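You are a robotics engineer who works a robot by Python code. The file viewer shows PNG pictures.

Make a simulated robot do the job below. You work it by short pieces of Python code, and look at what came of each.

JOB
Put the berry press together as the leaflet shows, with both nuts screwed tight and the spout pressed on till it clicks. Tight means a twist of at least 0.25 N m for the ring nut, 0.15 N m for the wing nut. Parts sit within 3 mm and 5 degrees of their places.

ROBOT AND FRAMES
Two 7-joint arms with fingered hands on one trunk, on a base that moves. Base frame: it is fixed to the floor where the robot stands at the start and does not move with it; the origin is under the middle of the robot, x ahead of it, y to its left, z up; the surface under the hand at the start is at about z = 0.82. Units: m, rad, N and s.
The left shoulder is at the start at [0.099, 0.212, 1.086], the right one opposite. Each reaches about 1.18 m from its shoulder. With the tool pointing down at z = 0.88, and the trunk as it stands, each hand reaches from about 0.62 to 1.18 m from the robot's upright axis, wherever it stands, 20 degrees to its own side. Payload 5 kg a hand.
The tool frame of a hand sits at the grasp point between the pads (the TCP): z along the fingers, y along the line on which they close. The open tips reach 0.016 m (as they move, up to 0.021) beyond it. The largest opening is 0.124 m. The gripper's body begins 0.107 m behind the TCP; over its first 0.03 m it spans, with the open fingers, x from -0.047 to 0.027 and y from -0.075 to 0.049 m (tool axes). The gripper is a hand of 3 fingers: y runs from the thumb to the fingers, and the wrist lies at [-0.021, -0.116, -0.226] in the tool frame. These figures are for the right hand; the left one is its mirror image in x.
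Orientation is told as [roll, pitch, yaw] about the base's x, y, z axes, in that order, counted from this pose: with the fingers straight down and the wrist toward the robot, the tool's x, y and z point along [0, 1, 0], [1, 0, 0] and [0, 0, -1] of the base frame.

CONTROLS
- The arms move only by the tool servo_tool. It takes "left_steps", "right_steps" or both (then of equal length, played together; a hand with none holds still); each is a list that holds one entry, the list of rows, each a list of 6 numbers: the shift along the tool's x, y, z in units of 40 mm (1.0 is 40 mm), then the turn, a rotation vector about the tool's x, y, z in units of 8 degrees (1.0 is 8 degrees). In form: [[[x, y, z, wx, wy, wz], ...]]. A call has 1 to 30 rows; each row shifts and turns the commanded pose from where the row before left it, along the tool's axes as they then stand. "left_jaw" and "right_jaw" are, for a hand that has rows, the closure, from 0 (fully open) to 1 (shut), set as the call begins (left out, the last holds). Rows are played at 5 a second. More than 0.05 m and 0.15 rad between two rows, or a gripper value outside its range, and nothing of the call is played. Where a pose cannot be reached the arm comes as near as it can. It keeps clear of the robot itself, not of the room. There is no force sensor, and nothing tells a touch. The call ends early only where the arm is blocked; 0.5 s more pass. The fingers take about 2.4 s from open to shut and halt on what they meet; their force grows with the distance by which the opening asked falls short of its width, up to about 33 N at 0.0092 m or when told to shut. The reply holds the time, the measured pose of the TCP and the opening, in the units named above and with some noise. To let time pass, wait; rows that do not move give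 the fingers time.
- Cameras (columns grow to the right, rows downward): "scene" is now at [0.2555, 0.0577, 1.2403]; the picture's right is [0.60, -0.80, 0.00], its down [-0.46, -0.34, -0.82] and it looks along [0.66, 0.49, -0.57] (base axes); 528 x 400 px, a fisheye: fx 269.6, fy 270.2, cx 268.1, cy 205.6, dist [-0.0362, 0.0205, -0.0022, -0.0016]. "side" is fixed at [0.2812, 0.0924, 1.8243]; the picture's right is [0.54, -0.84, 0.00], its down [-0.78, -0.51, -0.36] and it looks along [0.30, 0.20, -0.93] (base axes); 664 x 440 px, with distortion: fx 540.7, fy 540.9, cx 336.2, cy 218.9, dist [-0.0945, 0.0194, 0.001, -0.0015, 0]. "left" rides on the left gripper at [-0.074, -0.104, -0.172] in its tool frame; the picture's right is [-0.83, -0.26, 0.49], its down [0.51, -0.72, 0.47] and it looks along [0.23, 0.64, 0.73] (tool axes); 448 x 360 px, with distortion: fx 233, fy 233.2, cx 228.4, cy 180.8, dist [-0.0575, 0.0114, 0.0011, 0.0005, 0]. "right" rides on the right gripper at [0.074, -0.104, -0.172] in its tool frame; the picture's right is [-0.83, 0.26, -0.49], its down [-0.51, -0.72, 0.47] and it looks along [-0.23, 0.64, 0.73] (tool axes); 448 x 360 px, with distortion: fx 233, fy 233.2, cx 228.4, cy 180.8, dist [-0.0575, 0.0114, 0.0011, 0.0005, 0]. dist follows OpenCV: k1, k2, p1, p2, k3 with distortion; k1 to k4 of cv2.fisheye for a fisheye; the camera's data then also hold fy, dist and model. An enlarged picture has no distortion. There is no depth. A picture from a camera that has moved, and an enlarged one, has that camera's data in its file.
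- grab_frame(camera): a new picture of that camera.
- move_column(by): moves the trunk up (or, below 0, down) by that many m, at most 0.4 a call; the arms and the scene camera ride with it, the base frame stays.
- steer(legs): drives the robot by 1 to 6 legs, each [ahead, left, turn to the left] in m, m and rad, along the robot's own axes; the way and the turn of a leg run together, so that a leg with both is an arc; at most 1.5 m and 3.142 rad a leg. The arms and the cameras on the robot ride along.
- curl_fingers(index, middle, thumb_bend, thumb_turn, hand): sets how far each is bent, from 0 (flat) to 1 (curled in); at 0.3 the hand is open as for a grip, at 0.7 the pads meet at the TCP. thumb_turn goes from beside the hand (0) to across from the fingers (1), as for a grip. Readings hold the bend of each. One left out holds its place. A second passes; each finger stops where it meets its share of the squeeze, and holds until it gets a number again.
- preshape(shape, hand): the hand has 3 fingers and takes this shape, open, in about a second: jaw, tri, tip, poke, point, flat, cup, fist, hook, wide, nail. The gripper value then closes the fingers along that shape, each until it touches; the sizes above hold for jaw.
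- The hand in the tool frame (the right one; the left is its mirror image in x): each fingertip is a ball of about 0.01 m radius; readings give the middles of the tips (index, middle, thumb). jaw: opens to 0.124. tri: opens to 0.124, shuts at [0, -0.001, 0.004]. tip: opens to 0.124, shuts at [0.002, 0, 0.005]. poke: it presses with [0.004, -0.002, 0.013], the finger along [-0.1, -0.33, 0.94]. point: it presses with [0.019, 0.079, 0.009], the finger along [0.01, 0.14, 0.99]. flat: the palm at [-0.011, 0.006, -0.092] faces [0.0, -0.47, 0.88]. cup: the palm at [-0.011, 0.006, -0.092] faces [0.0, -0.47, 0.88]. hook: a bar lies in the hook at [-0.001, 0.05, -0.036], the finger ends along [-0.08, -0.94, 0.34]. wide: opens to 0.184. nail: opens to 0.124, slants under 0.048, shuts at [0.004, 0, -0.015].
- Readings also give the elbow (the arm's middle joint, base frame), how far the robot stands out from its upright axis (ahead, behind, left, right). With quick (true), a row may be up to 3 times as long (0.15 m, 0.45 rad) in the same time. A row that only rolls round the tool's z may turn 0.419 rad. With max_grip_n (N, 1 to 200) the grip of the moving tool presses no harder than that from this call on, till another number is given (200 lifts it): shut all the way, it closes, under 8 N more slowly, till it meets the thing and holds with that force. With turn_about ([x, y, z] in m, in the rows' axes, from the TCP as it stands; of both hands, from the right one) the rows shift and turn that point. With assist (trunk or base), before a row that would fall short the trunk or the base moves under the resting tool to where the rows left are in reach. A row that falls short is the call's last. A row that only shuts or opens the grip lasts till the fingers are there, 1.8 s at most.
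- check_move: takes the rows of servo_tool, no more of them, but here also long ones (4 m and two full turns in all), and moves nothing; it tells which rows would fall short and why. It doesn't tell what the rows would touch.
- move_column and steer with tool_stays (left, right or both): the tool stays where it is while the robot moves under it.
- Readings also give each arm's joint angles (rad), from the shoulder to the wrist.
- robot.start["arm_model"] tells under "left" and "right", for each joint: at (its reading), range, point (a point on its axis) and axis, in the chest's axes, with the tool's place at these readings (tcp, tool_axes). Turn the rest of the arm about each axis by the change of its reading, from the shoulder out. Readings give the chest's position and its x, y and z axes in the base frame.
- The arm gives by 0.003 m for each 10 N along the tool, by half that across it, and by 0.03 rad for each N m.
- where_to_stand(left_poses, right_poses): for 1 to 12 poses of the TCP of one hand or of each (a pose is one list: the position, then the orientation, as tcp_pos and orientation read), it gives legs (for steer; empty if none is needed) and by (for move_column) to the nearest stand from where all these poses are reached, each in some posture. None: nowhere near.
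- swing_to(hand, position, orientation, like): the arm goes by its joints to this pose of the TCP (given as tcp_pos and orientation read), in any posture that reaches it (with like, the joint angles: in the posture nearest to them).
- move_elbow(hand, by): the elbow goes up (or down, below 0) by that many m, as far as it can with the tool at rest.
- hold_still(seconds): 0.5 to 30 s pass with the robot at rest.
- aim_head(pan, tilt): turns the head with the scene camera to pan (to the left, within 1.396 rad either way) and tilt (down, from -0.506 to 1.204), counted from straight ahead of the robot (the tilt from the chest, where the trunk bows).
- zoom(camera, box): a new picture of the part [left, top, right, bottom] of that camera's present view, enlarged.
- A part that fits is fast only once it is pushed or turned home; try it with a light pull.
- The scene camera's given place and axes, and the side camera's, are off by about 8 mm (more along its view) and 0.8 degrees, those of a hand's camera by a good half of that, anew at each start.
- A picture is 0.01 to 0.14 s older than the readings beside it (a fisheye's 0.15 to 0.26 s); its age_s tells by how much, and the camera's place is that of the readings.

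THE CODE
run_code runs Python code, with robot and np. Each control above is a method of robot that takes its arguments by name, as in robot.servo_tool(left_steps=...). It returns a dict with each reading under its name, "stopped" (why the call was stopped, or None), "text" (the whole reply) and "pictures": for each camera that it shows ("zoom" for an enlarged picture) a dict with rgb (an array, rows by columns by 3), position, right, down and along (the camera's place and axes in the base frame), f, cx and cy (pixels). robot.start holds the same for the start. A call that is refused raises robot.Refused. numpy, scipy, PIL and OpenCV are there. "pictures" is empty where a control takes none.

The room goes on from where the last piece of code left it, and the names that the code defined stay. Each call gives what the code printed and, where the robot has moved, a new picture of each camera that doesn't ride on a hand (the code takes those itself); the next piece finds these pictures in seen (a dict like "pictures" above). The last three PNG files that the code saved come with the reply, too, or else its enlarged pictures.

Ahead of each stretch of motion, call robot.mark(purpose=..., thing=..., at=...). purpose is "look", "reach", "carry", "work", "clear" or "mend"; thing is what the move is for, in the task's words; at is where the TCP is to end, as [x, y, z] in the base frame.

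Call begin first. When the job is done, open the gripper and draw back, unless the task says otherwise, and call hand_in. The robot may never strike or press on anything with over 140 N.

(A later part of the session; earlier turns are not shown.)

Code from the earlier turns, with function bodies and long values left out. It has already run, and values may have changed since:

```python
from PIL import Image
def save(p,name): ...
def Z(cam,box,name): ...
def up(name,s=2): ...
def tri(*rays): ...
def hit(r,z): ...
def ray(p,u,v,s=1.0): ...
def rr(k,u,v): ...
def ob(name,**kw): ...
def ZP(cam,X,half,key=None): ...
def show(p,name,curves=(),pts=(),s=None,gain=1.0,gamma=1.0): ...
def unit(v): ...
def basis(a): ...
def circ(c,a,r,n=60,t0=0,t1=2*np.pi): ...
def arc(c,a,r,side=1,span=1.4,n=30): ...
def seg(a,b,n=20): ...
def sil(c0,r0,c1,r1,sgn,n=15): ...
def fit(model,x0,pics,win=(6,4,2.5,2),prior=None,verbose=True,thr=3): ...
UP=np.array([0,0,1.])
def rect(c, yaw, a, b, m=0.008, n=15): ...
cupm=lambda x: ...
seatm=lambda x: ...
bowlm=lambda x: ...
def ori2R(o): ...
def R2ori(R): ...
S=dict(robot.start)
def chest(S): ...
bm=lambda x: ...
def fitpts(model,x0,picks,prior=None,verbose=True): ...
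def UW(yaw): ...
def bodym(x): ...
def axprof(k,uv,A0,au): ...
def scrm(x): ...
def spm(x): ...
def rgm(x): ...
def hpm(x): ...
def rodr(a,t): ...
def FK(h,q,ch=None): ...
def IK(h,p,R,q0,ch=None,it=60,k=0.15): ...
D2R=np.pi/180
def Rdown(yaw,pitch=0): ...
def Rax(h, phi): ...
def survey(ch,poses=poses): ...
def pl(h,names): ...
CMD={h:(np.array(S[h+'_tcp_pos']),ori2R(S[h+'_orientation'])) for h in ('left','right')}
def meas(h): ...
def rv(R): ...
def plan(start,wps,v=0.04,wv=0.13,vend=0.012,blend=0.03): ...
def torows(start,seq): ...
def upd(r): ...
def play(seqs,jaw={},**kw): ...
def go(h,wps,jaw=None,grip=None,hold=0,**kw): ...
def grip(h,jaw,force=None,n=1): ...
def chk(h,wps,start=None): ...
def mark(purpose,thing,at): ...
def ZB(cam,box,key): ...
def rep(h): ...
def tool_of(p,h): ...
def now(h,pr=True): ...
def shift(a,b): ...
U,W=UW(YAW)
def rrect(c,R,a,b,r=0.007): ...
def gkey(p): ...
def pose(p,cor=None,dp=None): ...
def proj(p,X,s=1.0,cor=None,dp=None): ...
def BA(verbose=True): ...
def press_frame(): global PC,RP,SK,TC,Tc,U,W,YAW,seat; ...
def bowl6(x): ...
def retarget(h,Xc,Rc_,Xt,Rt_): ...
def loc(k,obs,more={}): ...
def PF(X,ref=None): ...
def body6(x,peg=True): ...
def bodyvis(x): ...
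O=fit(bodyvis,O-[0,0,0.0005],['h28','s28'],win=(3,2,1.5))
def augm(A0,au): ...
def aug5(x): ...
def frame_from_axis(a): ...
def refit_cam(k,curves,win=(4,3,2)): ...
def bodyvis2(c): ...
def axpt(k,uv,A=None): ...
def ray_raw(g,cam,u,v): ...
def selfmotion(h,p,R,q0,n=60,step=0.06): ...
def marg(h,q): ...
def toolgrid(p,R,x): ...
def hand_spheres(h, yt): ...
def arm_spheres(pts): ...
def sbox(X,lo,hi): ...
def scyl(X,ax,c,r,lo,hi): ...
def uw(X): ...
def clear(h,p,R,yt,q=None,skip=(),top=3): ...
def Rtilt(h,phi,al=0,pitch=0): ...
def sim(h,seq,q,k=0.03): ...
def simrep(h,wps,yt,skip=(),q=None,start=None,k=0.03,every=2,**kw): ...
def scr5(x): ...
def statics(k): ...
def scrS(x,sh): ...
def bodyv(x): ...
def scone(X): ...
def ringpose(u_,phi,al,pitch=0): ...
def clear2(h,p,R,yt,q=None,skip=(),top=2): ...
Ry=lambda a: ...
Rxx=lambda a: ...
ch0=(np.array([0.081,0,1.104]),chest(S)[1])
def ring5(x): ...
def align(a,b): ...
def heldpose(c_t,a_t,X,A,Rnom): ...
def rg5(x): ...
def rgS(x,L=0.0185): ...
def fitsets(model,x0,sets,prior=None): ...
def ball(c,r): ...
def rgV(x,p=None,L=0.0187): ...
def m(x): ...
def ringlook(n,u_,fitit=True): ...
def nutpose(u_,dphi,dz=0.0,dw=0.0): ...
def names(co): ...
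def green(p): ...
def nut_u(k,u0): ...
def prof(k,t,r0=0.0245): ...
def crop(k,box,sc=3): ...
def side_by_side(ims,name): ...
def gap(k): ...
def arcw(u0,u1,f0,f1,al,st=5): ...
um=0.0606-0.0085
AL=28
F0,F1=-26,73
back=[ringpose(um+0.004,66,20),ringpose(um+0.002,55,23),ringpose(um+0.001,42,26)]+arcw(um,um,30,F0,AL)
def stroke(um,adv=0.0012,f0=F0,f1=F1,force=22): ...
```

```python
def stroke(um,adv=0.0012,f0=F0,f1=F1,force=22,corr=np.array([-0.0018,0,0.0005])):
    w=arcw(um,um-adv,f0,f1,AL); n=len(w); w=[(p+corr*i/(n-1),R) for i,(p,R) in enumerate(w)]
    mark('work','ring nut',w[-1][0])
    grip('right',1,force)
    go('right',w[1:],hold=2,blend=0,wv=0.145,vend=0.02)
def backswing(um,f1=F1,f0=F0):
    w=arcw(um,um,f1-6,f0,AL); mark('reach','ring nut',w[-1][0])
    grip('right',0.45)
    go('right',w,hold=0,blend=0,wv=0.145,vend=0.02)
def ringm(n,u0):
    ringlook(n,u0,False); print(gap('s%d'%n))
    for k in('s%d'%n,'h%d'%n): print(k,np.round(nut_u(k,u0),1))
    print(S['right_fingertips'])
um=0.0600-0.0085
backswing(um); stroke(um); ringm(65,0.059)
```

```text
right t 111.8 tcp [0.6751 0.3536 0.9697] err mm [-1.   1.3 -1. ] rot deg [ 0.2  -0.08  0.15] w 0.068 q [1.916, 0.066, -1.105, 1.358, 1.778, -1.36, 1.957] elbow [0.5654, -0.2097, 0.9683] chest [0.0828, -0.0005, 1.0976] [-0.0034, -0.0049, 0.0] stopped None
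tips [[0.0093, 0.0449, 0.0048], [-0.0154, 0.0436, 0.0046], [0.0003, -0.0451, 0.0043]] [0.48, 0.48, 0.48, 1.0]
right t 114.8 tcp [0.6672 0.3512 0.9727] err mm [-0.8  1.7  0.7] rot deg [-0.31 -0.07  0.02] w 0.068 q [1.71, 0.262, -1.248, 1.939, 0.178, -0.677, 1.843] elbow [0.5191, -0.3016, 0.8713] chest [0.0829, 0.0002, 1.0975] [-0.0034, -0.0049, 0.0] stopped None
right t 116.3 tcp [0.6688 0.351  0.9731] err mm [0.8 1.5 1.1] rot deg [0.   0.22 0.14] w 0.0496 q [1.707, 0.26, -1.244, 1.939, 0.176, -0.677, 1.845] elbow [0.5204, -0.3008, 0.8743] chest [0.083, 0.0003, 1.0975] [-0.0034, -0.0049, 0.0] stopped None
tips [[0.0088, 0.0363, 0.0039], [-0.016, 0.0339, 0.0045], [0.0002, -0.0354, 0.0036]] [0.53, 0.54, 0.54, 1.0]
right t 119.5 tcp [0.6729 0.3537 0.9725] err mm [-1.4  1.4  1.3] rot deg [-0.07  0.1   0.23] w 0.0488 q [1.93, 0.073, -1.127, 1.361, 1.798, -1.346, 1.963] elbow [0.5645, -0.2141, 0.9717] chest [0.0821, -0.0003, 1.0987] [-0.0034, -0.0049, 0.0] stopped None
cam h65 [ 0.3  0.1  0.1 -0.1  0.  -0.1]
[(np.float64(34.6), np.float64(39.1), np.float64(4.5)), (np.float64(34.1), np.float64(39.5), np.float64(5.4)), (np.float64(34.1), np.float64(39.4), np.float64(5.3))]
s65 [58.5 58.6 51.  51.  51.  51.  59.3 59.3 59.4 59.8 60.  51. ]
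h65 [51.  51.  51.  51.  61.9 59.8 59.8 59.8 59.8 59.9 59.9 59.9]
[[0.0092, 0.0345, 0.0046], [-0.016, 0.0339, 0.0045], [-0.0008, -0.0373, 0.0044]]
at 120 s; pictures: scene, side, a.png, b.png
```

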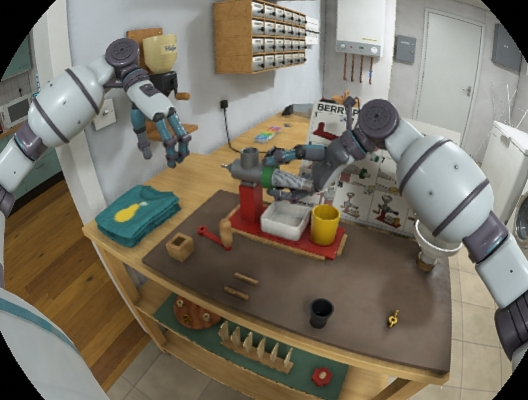

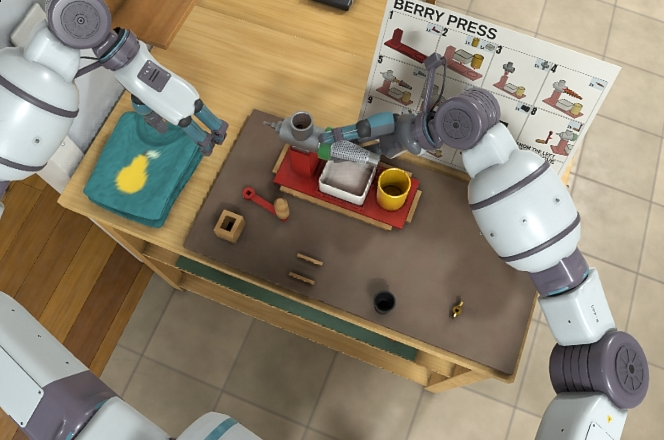

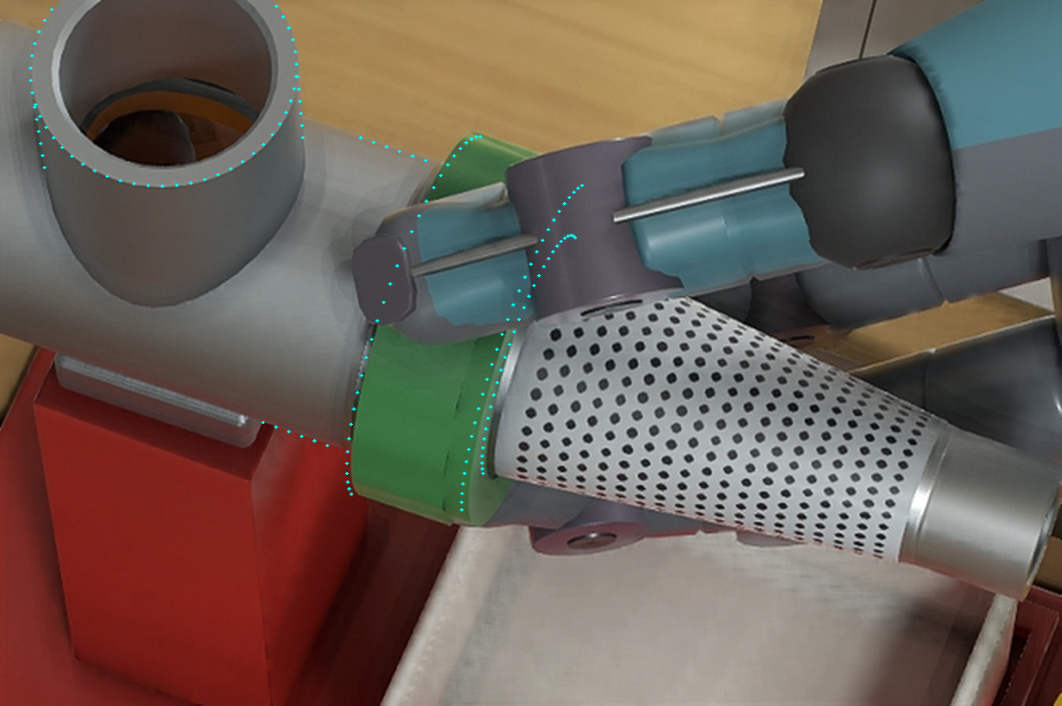

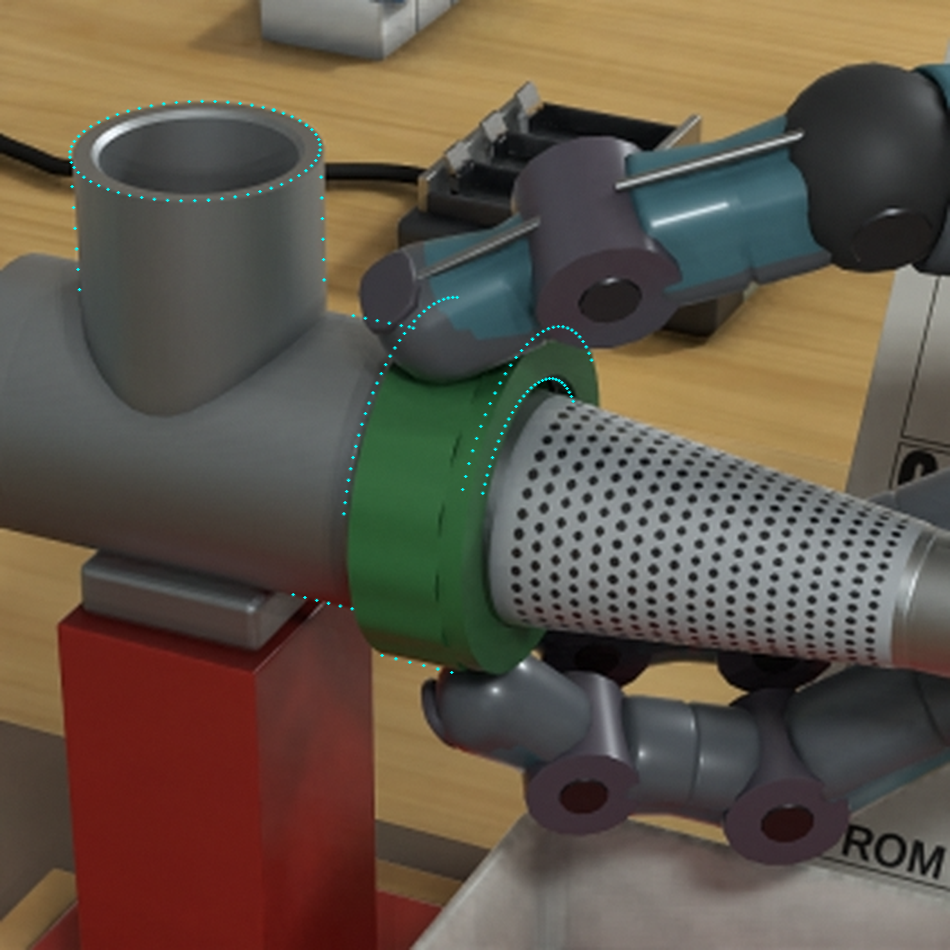

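```python
import io,contextlib
def nutU(n,u0):
    ZP('side',O+U*0.06,0.055,'s%d'%n); ZP('scene',O+U*0.05,0.075,'h%d'%n)
    with contextlib.redirect_stdout(io.StringIO()): refit_cam('h%d'%n,statics(0)[5:])
    a=nut_u('s%d'%n,u0)[[0,1,6,7,8,9,10]]; b=nut_u('h%d'%n,u0)[6:]
    return a.mean(),b.mean()-0.55
uN=0.0592; n=66
print(nut_u('s65',0.059)[[0,1,6,7,8,9,10]].mean())
for i in range(3):
    um=uN-0.0085
    with contextlib.redirect_stdout(io.StringIO()): backswing(um); stroke(um)
    rep('right'); a,b=nutU(n,uN); print(n,round(a,2),round(b,2),S['right_fingertips']); n+=1
    adv=uN-a/1000; uN=a/1000
    if adv<0.0005 or S['stopped']: break
show('s%d'%(n-1),'a.png',statics(0)[:5]); show('h%d'%(n-1),'b.png',statics(0)[:5])
```

```text
59.26428571428595
right t 128.5 tcp [0.674  0.3546 0.9727] err mm [-0.2  1.5  1.5] rot deg [ 0.19 -0.03 -0.02] w 0.0481 q [1.946, 0.082, -1.15, 1.363, 1.819, -1.323, 1.96] elbow [0.5666, -0.2168, 0.9819] chest [0.0813, -0.0004, 1.0982] [-0.0034, -0.0049, 0.0] stopped None
66 58.49 58.34 [[0.0093, 0.0343, 0.0049], [-0.0178, 0.0341, 0.0047], [-0.0013, -0.0362, 0.0041]]
right t 137.7 tcp [0.6733 0.3549 0.9716] err mm [-0.8  1.1  0.4] rot deg [ 0.05 -0.11  0.24] w 0.0483 q [1.962, 0.084, -1.169, 1.361, 1.838, -1.312, 1.953] elbow [0.5722, -0.2211, 0.9854] chest [0.0823, 0.0006, 1.098] [-0.0034, -0.0049, 0.0] stopped None
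67 57.63 57.6 [[0.0089, 0.0347, 0.0054], [-0.0159, 0.0335, 0.0044], [-0.0008, -0.0355, 0.0032]]
right t 146.9 tcp [0.6741 0.355  0.9728] err mm [0.2 0.3 1.6] rot deg [ 0.08  0.13 -0.03] w 0.0452 q [1.979, 0.093, -1.197, 1.361, 1.864, -1.29, 1.953] elbow [0.5721, -0.2247, 0.9898] chest [0.0823, 0.0006, 1.0981] [-0.0034, -0.0049, 0.0] stopped None
68 56.26 55.5 [[0.0079, 0.0308, 0.0042], [-0.0157, 0.032, 0.0049], [0.001, -0.0328, 0.0028]]
at 147 s; pictures: scene, side, a.png, b.png
```

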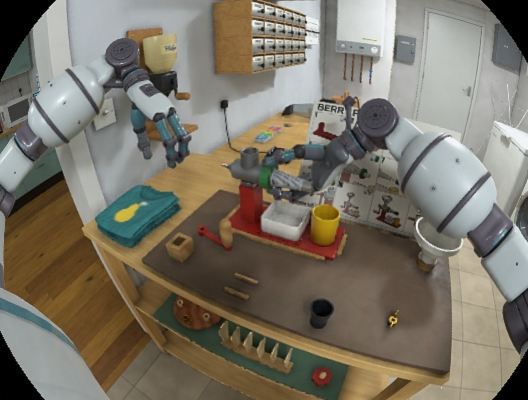

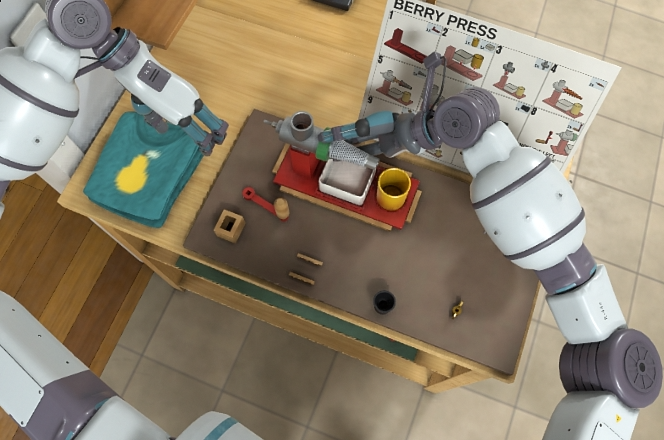

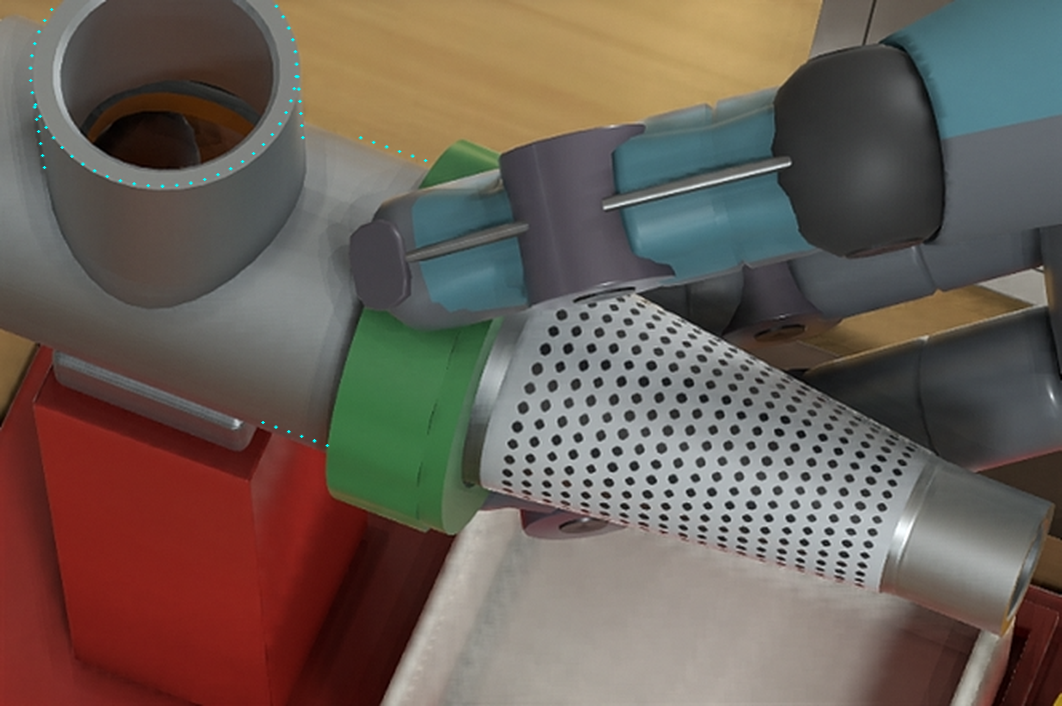

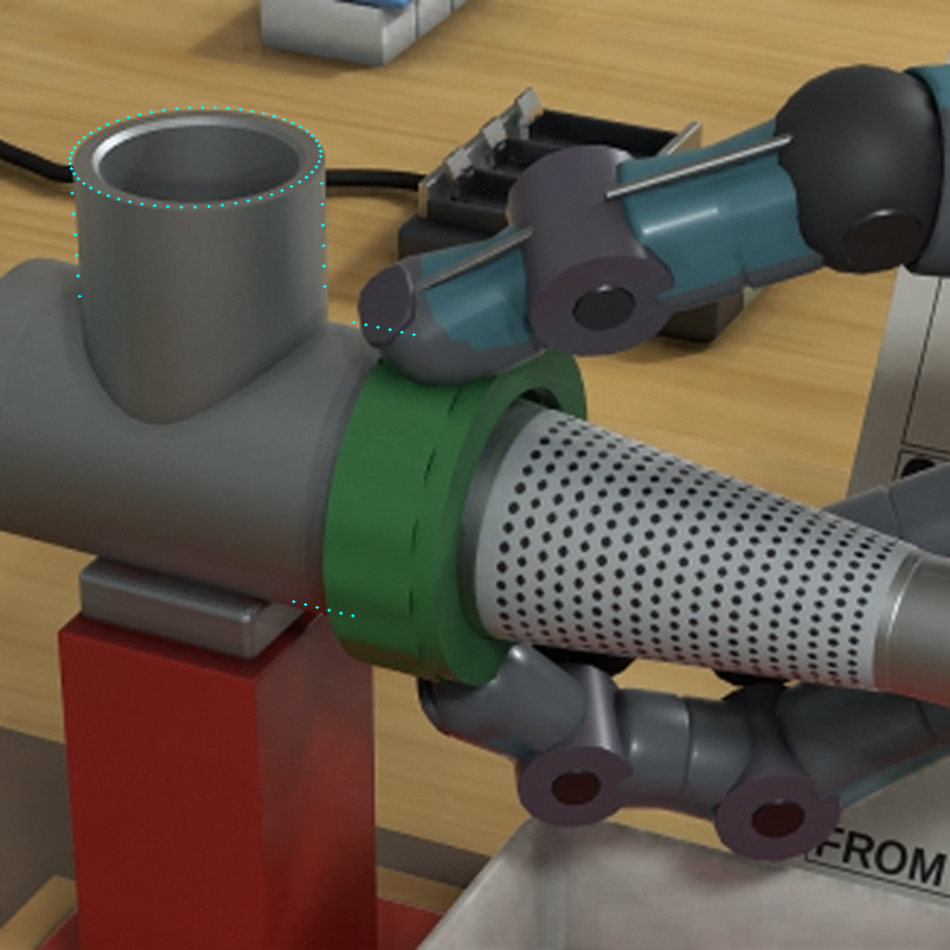

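```python
def small(k,sc=0.52,curves=()):
    show(k,'tmp.png',curves); im=Image.open('tmp.png').copy(); return im.resize((int(im.width*sc),int(im.height*sc)),Image.LANCZOS)
def grid(ims,name,nc=2):
    w=max(i.width for i in ims); h=max(i.height for i in ims); nr=(len(ims)+nc-1)//nc; o=Image.new('RGB',(w*nc,h*nr))
    for j,i in enumerate(ims): o.paste(i,((j%nc)*w,(j//nc)*h))
    o.save(name)
ims=[small(k,0.62) for k in('s65','s66','s67','s68')]; ims2=[small(k,0.62) for k in('h65','h66','h67','h68')]
ZP('right',O+U*0.055,0.06,'r68')
grid(ims,'a.png'); grid(ims2,'b.png'); show('r68','c.png',gamma=0.7)
```

```text
at 147 s; pictures: a.png, b.png, c.png
```

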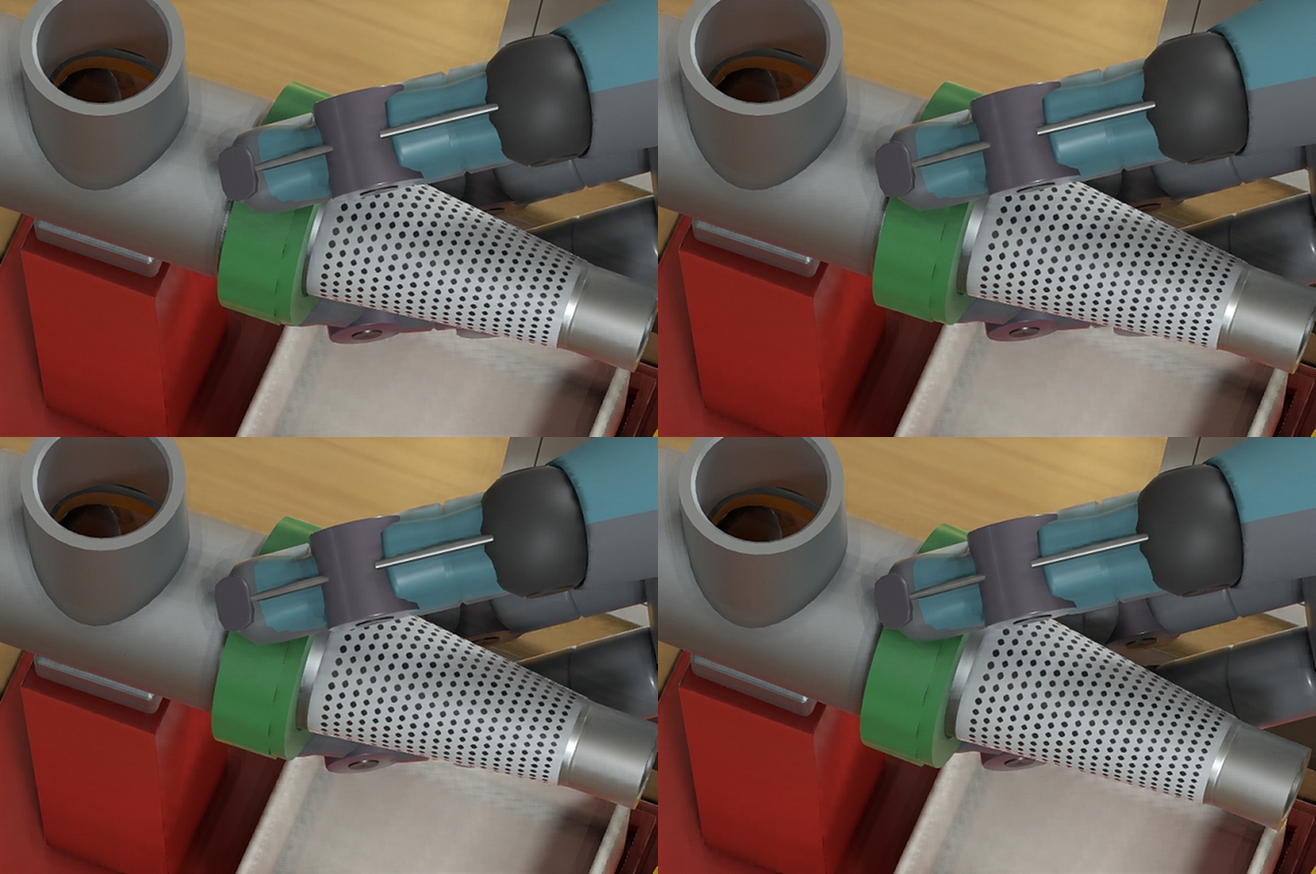

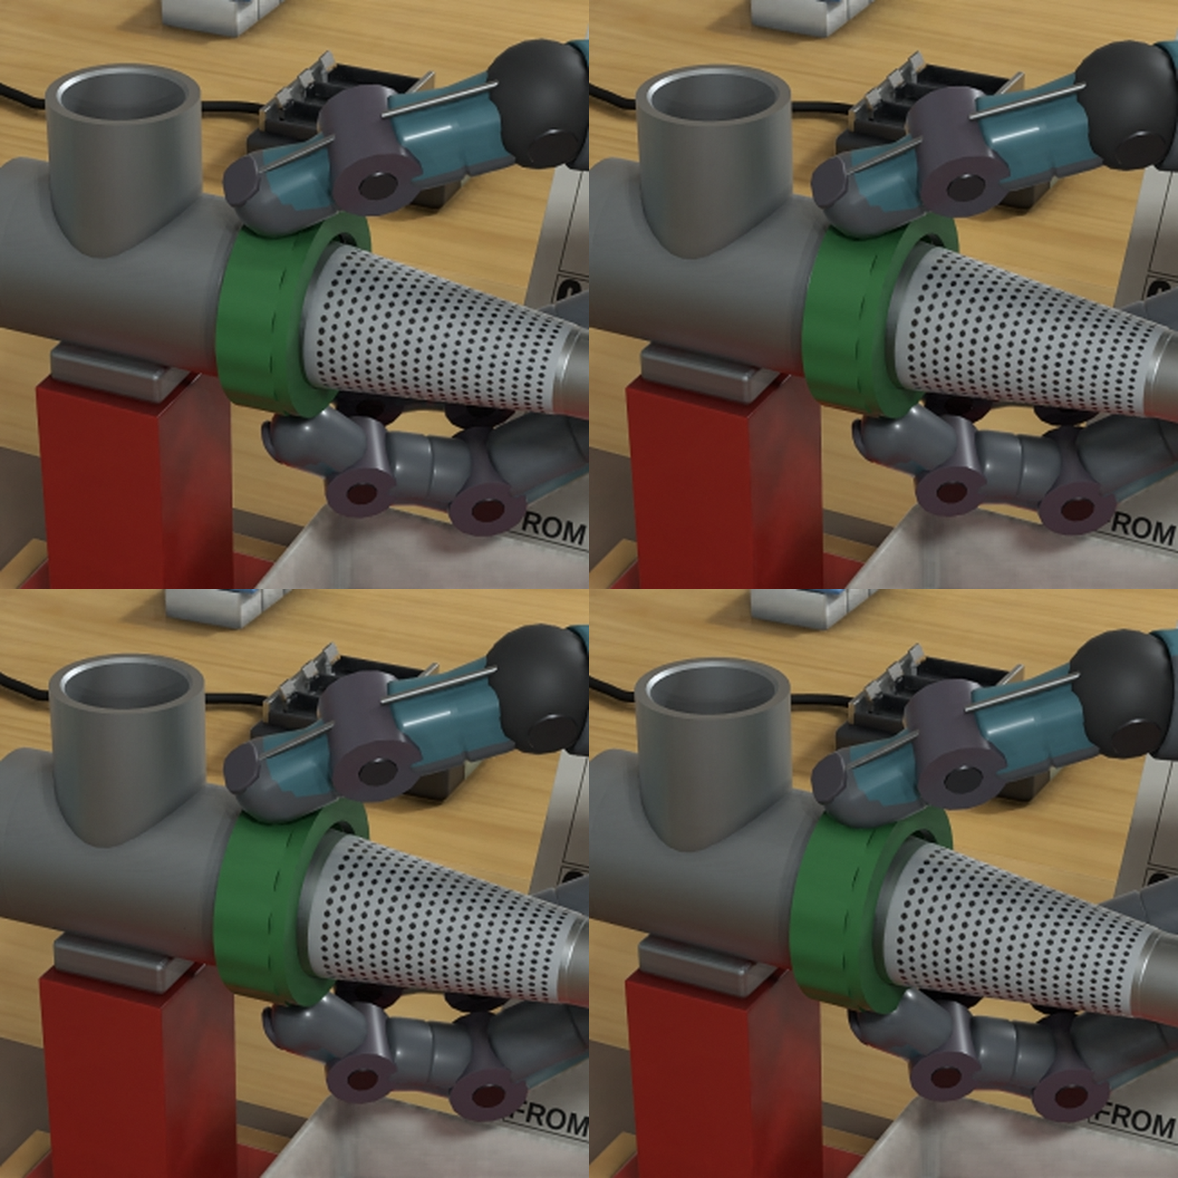

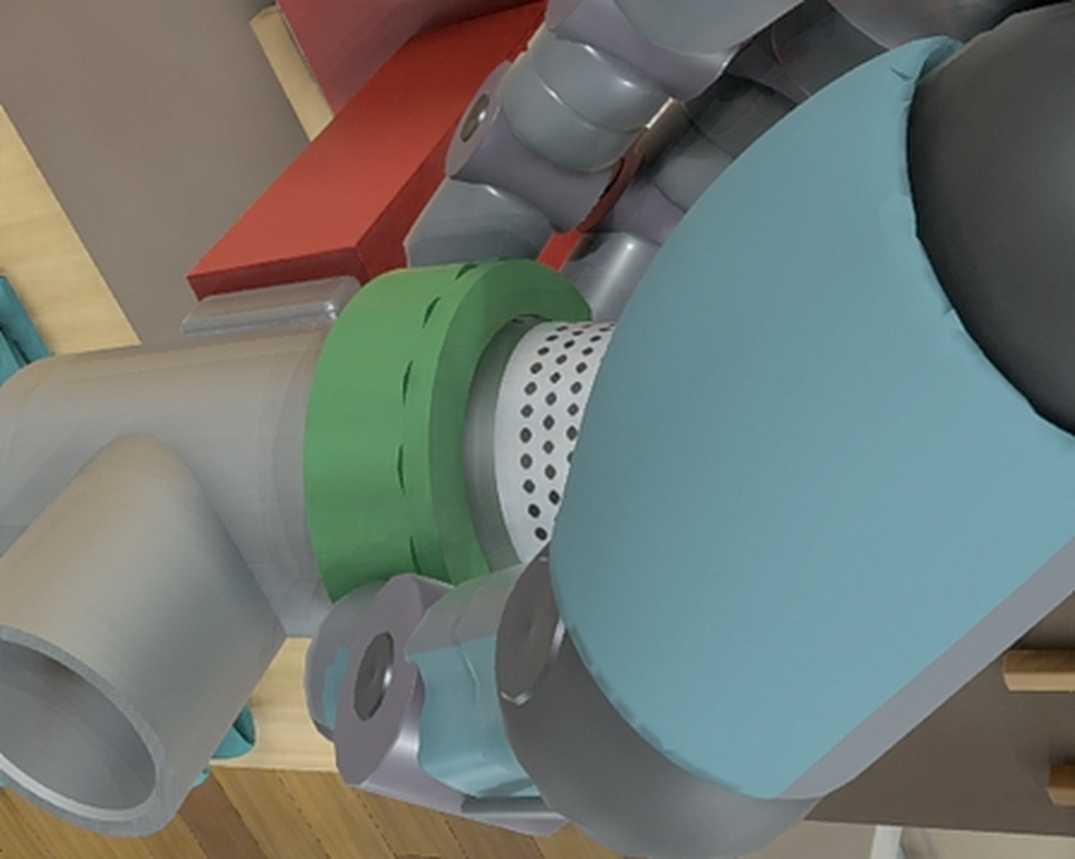

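```python
mark('reach','ring nut',ringpose(0.048,F0,AL)[0])
grip('right',0.45)
ZP('side',O+U*0.07,0.075,'s69'); ZP('scene',O+U*0.065,0.095,'h69'); refit_cam('h69',statics(0)[5:])
def asm(x,p=None):
    # x: yaw,pitch of body (about O), nut u, screen shift
    a=unit(U+W*x[0]+UP*x[1]); e1=unit(np.cross(UP,a)); e2=np.cross(a,e1); c=lambda s:O+a*s+W*x[4]+UP*x[5]
    def arcv(cc,r,t0,t1,n=30):
        t=np.radians(np.linspace(t0,t1,n)); return cc+r*(np.outer(np.cos(t),e1)+np.outer(np.sin(t),e2))
    lo=120
    return [arcv(c(x[2]-0.0187),0.0298,lo,195),arcv(c(x[2]),0.0201,110,190),arcv(c(0.143+x[3]),0.0111,20,200),sil(c(0.125+x[3]),0.0111,c(0.141+x[3]),0.0111,1,8),sil(c(0.125+x[3]),0.0111,c(0.141+x[3]),0.0111,-1,8),circ(c(0)+e2*0.0502,e2,0.02,60),sil(c(-0.03),0.0235,c(0.03),0.0235,1,12)]
xa=np.array([0,0,0.0565,0.002,0,0])
show('s69','a.png',asm(xa)); show('h69','b.png',asm(xa))
```

```text
right t 148.2 tcp [0.674  0.355  0.9727] err mm [0.1 0.3 1.5] rot deg [ 0.1   0.01 -0.03] w 0.0664 q [1.979, 0.093, -1.197, 1.363, 1.862, -1.29, 1.953] elbow [0.5721, -0.2247, 0.9898] chest [0.0822, 0.0006, 1.0981] [-0.0034, -0.0049, 0.0] stopped None
tips [[0.0077, 0.0442, 0.0051], [-0.0156, 0.0432, 0.0049], [0.0, -0.0456, 0.0033]] [0.48, 0.48, 0.5, 1.0]
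cam h69 [ 0.2  0.1  0.1 -0.1  0.  -0.1]
at 148 s; pictures: scene, side, a.png, b.png
```

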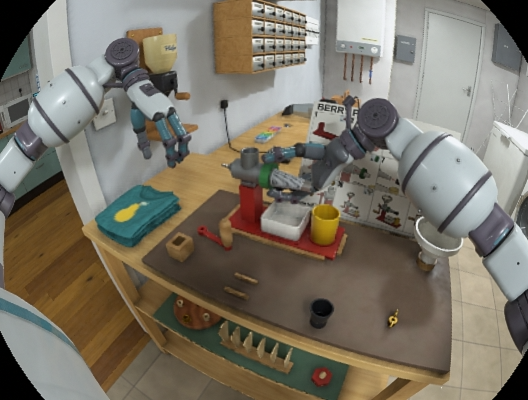

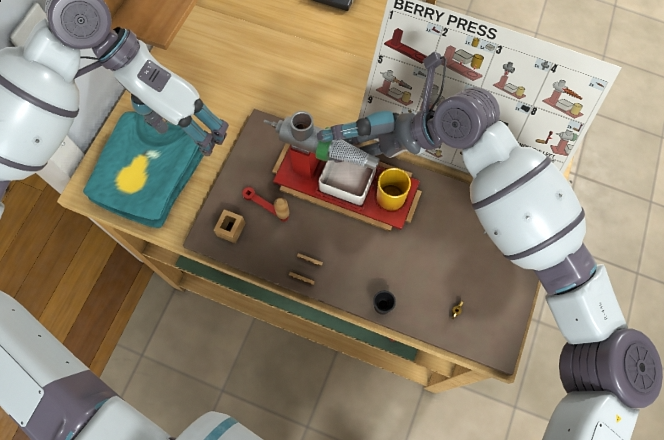

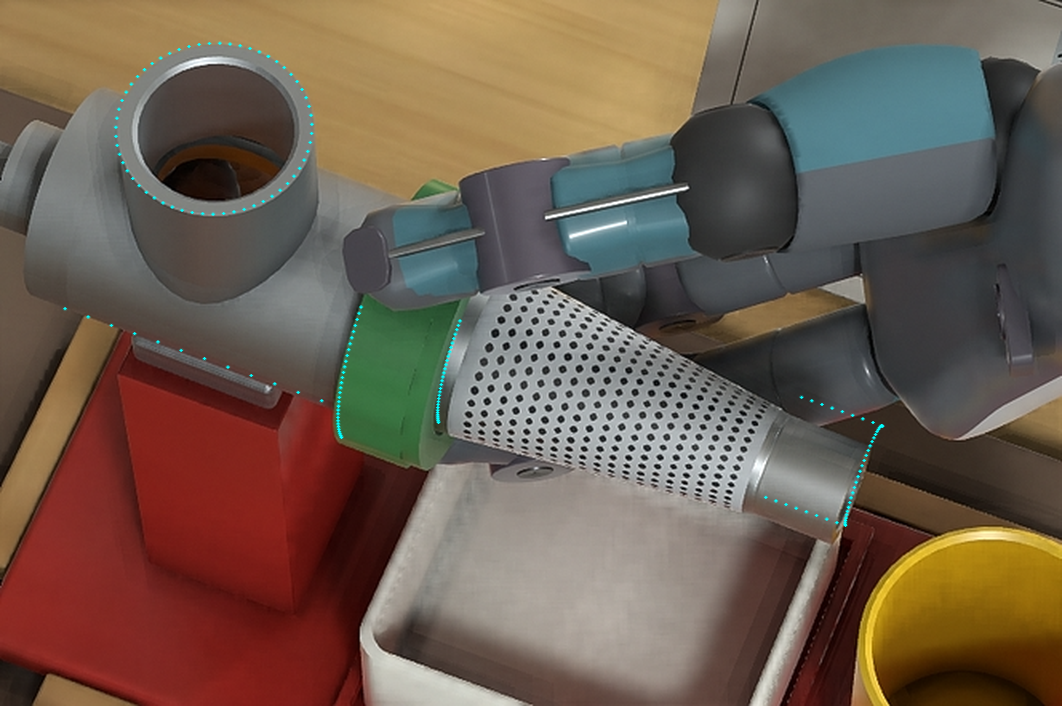

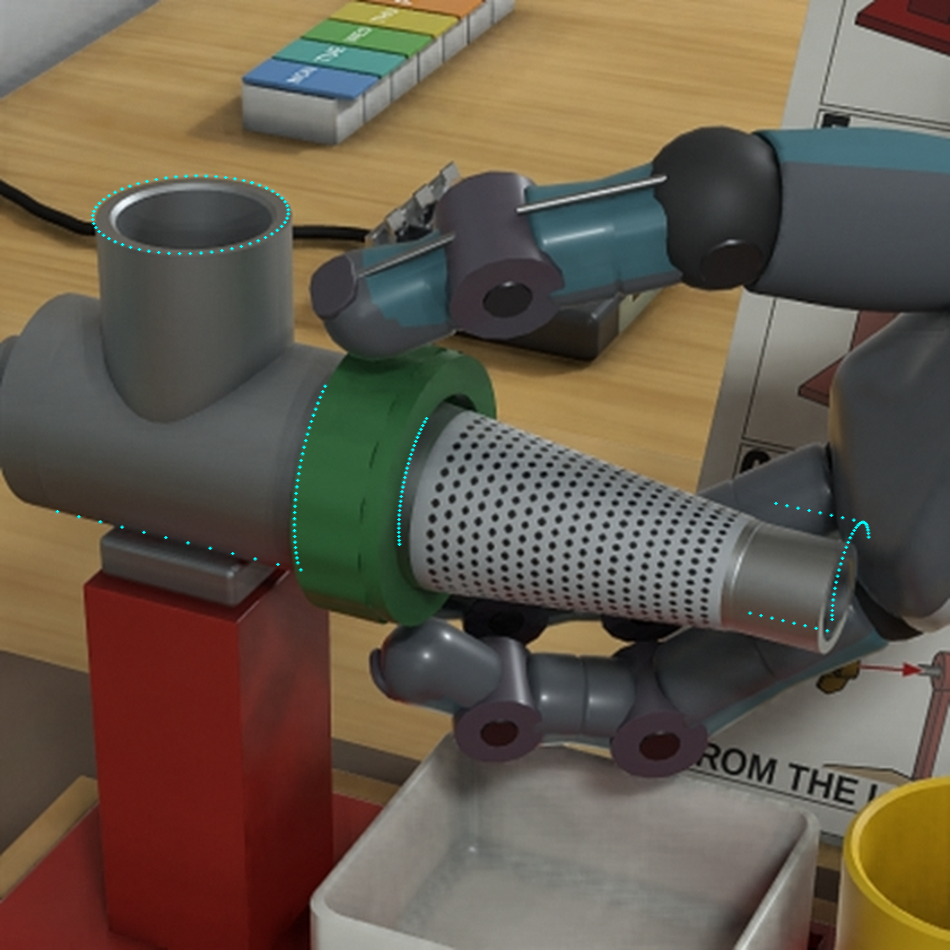

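```python
xa=np.array([-0.025,-0.012,0.0565,0.0015,0,0])
xa=fit(asm,xa,['s69','h69'],win=(8,5,3,2),prior=[.02,.02,.003,.003,.001,.0005]); print(xa[:2]/D2R,xa[2:]*1000)
show('s69','a.png',asm(xa)); show('h69','b.png',asm(xa))
```

```text
fit [-0.0311 -0.0087  0.0568  0.0022  0.0001 -0.0005] med res 0.29 n 333
[-1.7845 -0.5   ] [56.8415  2.2451  0.1259 -0.5044]
at 148 s; pictures: a.png, b.png
```

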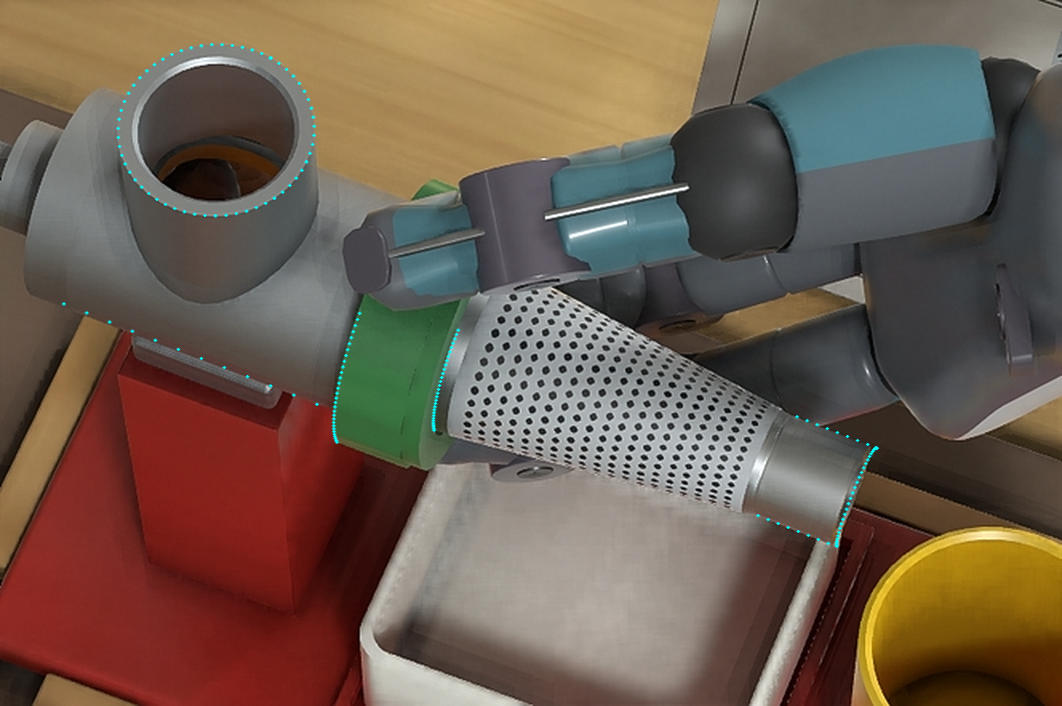

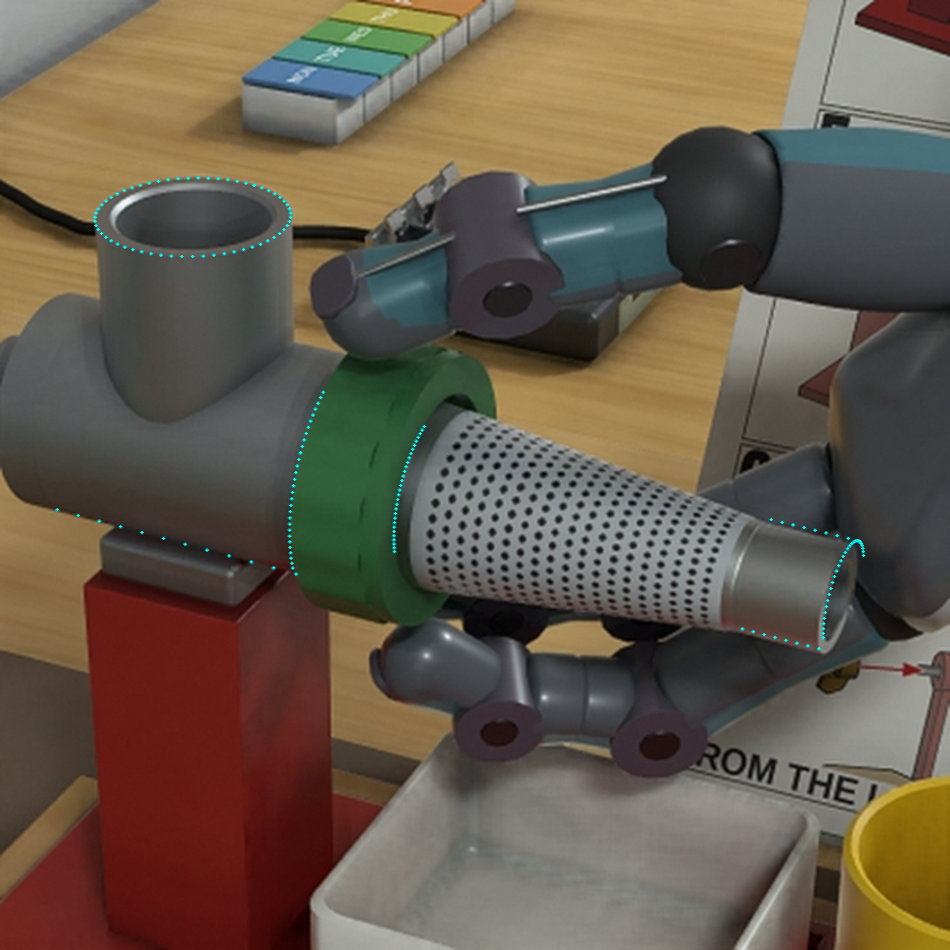

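```python
def backswing(um,f1=F1,f0=F0,op=True):
    w=arcw(um,um,f1-6,f0,AL); mark('reach','ring nut',w[-1][0])
    if op: grip('right',0.45)
    go('right',w,hold=0,blend=0,wv=0.145,vend=0.02)
def asmfit(n,x0):
    ZP('side',O+U*0.07,0.075,'s%d'%n); ZP('scene',O+U*0.065,0.095,'h%d'%n)
    with contextlib.redirect_stdout(io.StringIO()): refit_cam('h%d'%n,statics(0)[5:])
    best=None
    for y0 in (-0.03,-0.012,0.006):
        x=np.array(x0); x[0]=y0; buf=io.StringIO()
        with contextlib.redirect_stdout(buf): x=fit(asm,x,['s%d'%n,'h%d'%n],win=(8,5,3,2),prior=[.02,.02,.003,.003,.001,.0005])
        t=buf.getvalue().split(); sc=float(t[-3])-0.002*int(t[-1])
        if best is None or sc<best[0]: best=(sc,x)
    x=best[1]; print(n,'yaw,pitch',np.round(x[:2]/D2R,2),'nut, screen, dw, dz',np.round(x[2:]*1000,2))
    show('s%d'%n,'a.png',asm(x)); show('h%d'%n,'b.png',asm(x)); return x
uN=0.0568; GC=np.array([-0.004,0.0015,0.006])
with contextlib.redirect_stdout(io.StringIO()): backswing(uN-0.0095,op=False); stroke(uN-0.0095,force=20,corr=np.array([-0.0012,0,0]))
rep('right'); print(S['right_fingertips']); xa=asmfit(70,[0,-0.005,0.056,0.0014,0,0])
```

```text
right t 155.5 tcp [0.6742 0.3585 0.973 ] err mm [-0.7  1.4  2. ] rot deg [ 0.21 -0.14 -0.13] w 0.0499 q [1.997, 0.094, -1.222, 1.361, 1.883, -1.267, 1.95] elbow [0.572, -0.2242, 0.9988] chest [0.082, 0.0006, 1.0976] [-0.0034, -0.0049, 0.0] stopped None
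[[0.0093, 0.0351, 0.0051], [-0.0157, 0.0349, 0.0055], [-0.0004, -0.0359, 0.0036]]
70 yaw,pitch [ 0.37 -0.15] nut, screen, dw, dz [55.88  1.22  0.44 -0.47]
at 156 s; pictures: scene, side, a.png, b.png
```

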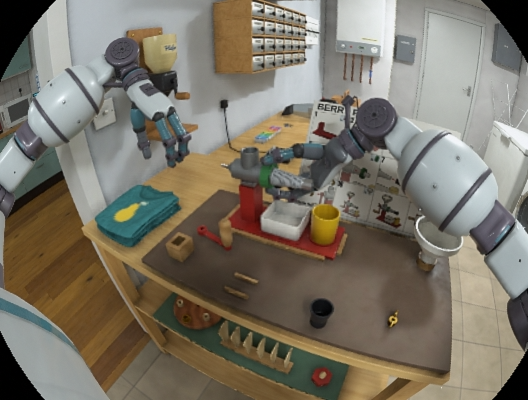

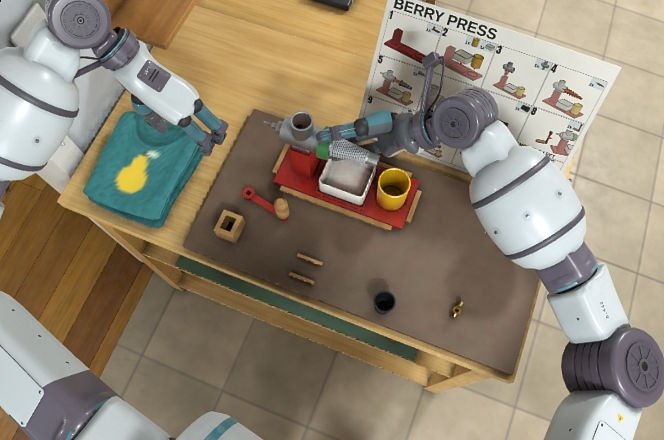

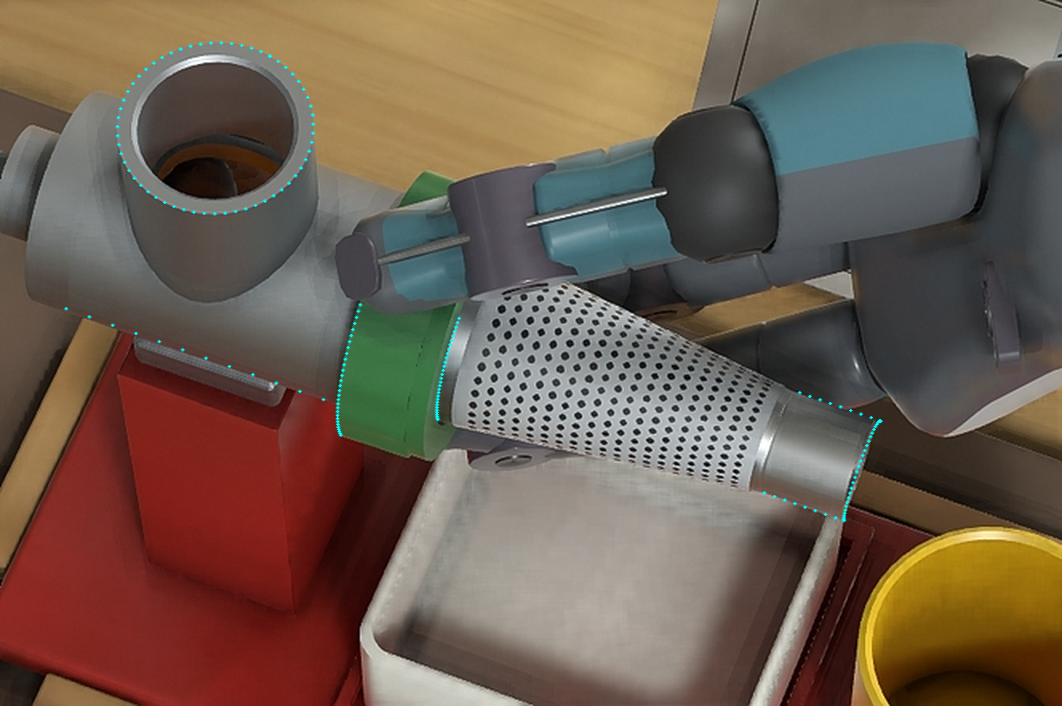

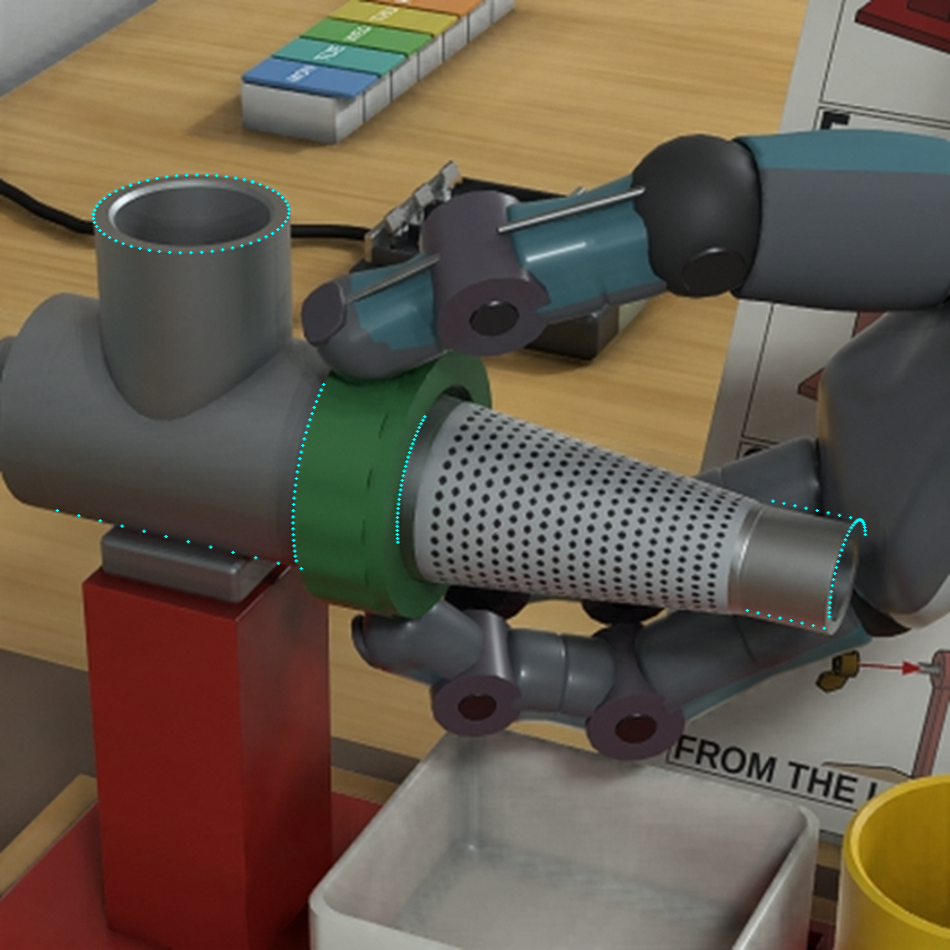

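```python
uN=0.0559
with contextlib.redirect_stdout(io.StringIO()): backswing(uN-0.0092); stroke(uN-0.0092,force=20,corr=np.array([-0.0016,0,0]))
rep('right'); print(S['right_fingertips']); xa=asmfit(71,[0,-0.005,0.055,0.0004,0,0])
```

```text
right t 164.6 tcp [0.677  0.3589 0.9735] err mm [2.6 1.2 2.5] rot deg [-0.09 -0.78 -0.2 ] w 0.0481 q [2.016, 0.098, -1.243, 1.356, 1.897, -1.257, 1.941] elbow [0.5725, -0.2236, 1.0066] chest [0.0823, 0.0003, 1.0972] [-0.0034, -0.0049, 0.0] stopped None
[[0.0103, 0.0324, 0.0057], [-0.016, 0.0364, 0.0043], [-0.0032, -0.0362, 0.0025]]
71 yaw,pitch [-0.7  -1.24] nut, screen, dw, dz [55.17  0.59  2.65 -0.25]
at 165 s; pictures: scene, side, a.png, b.png
```

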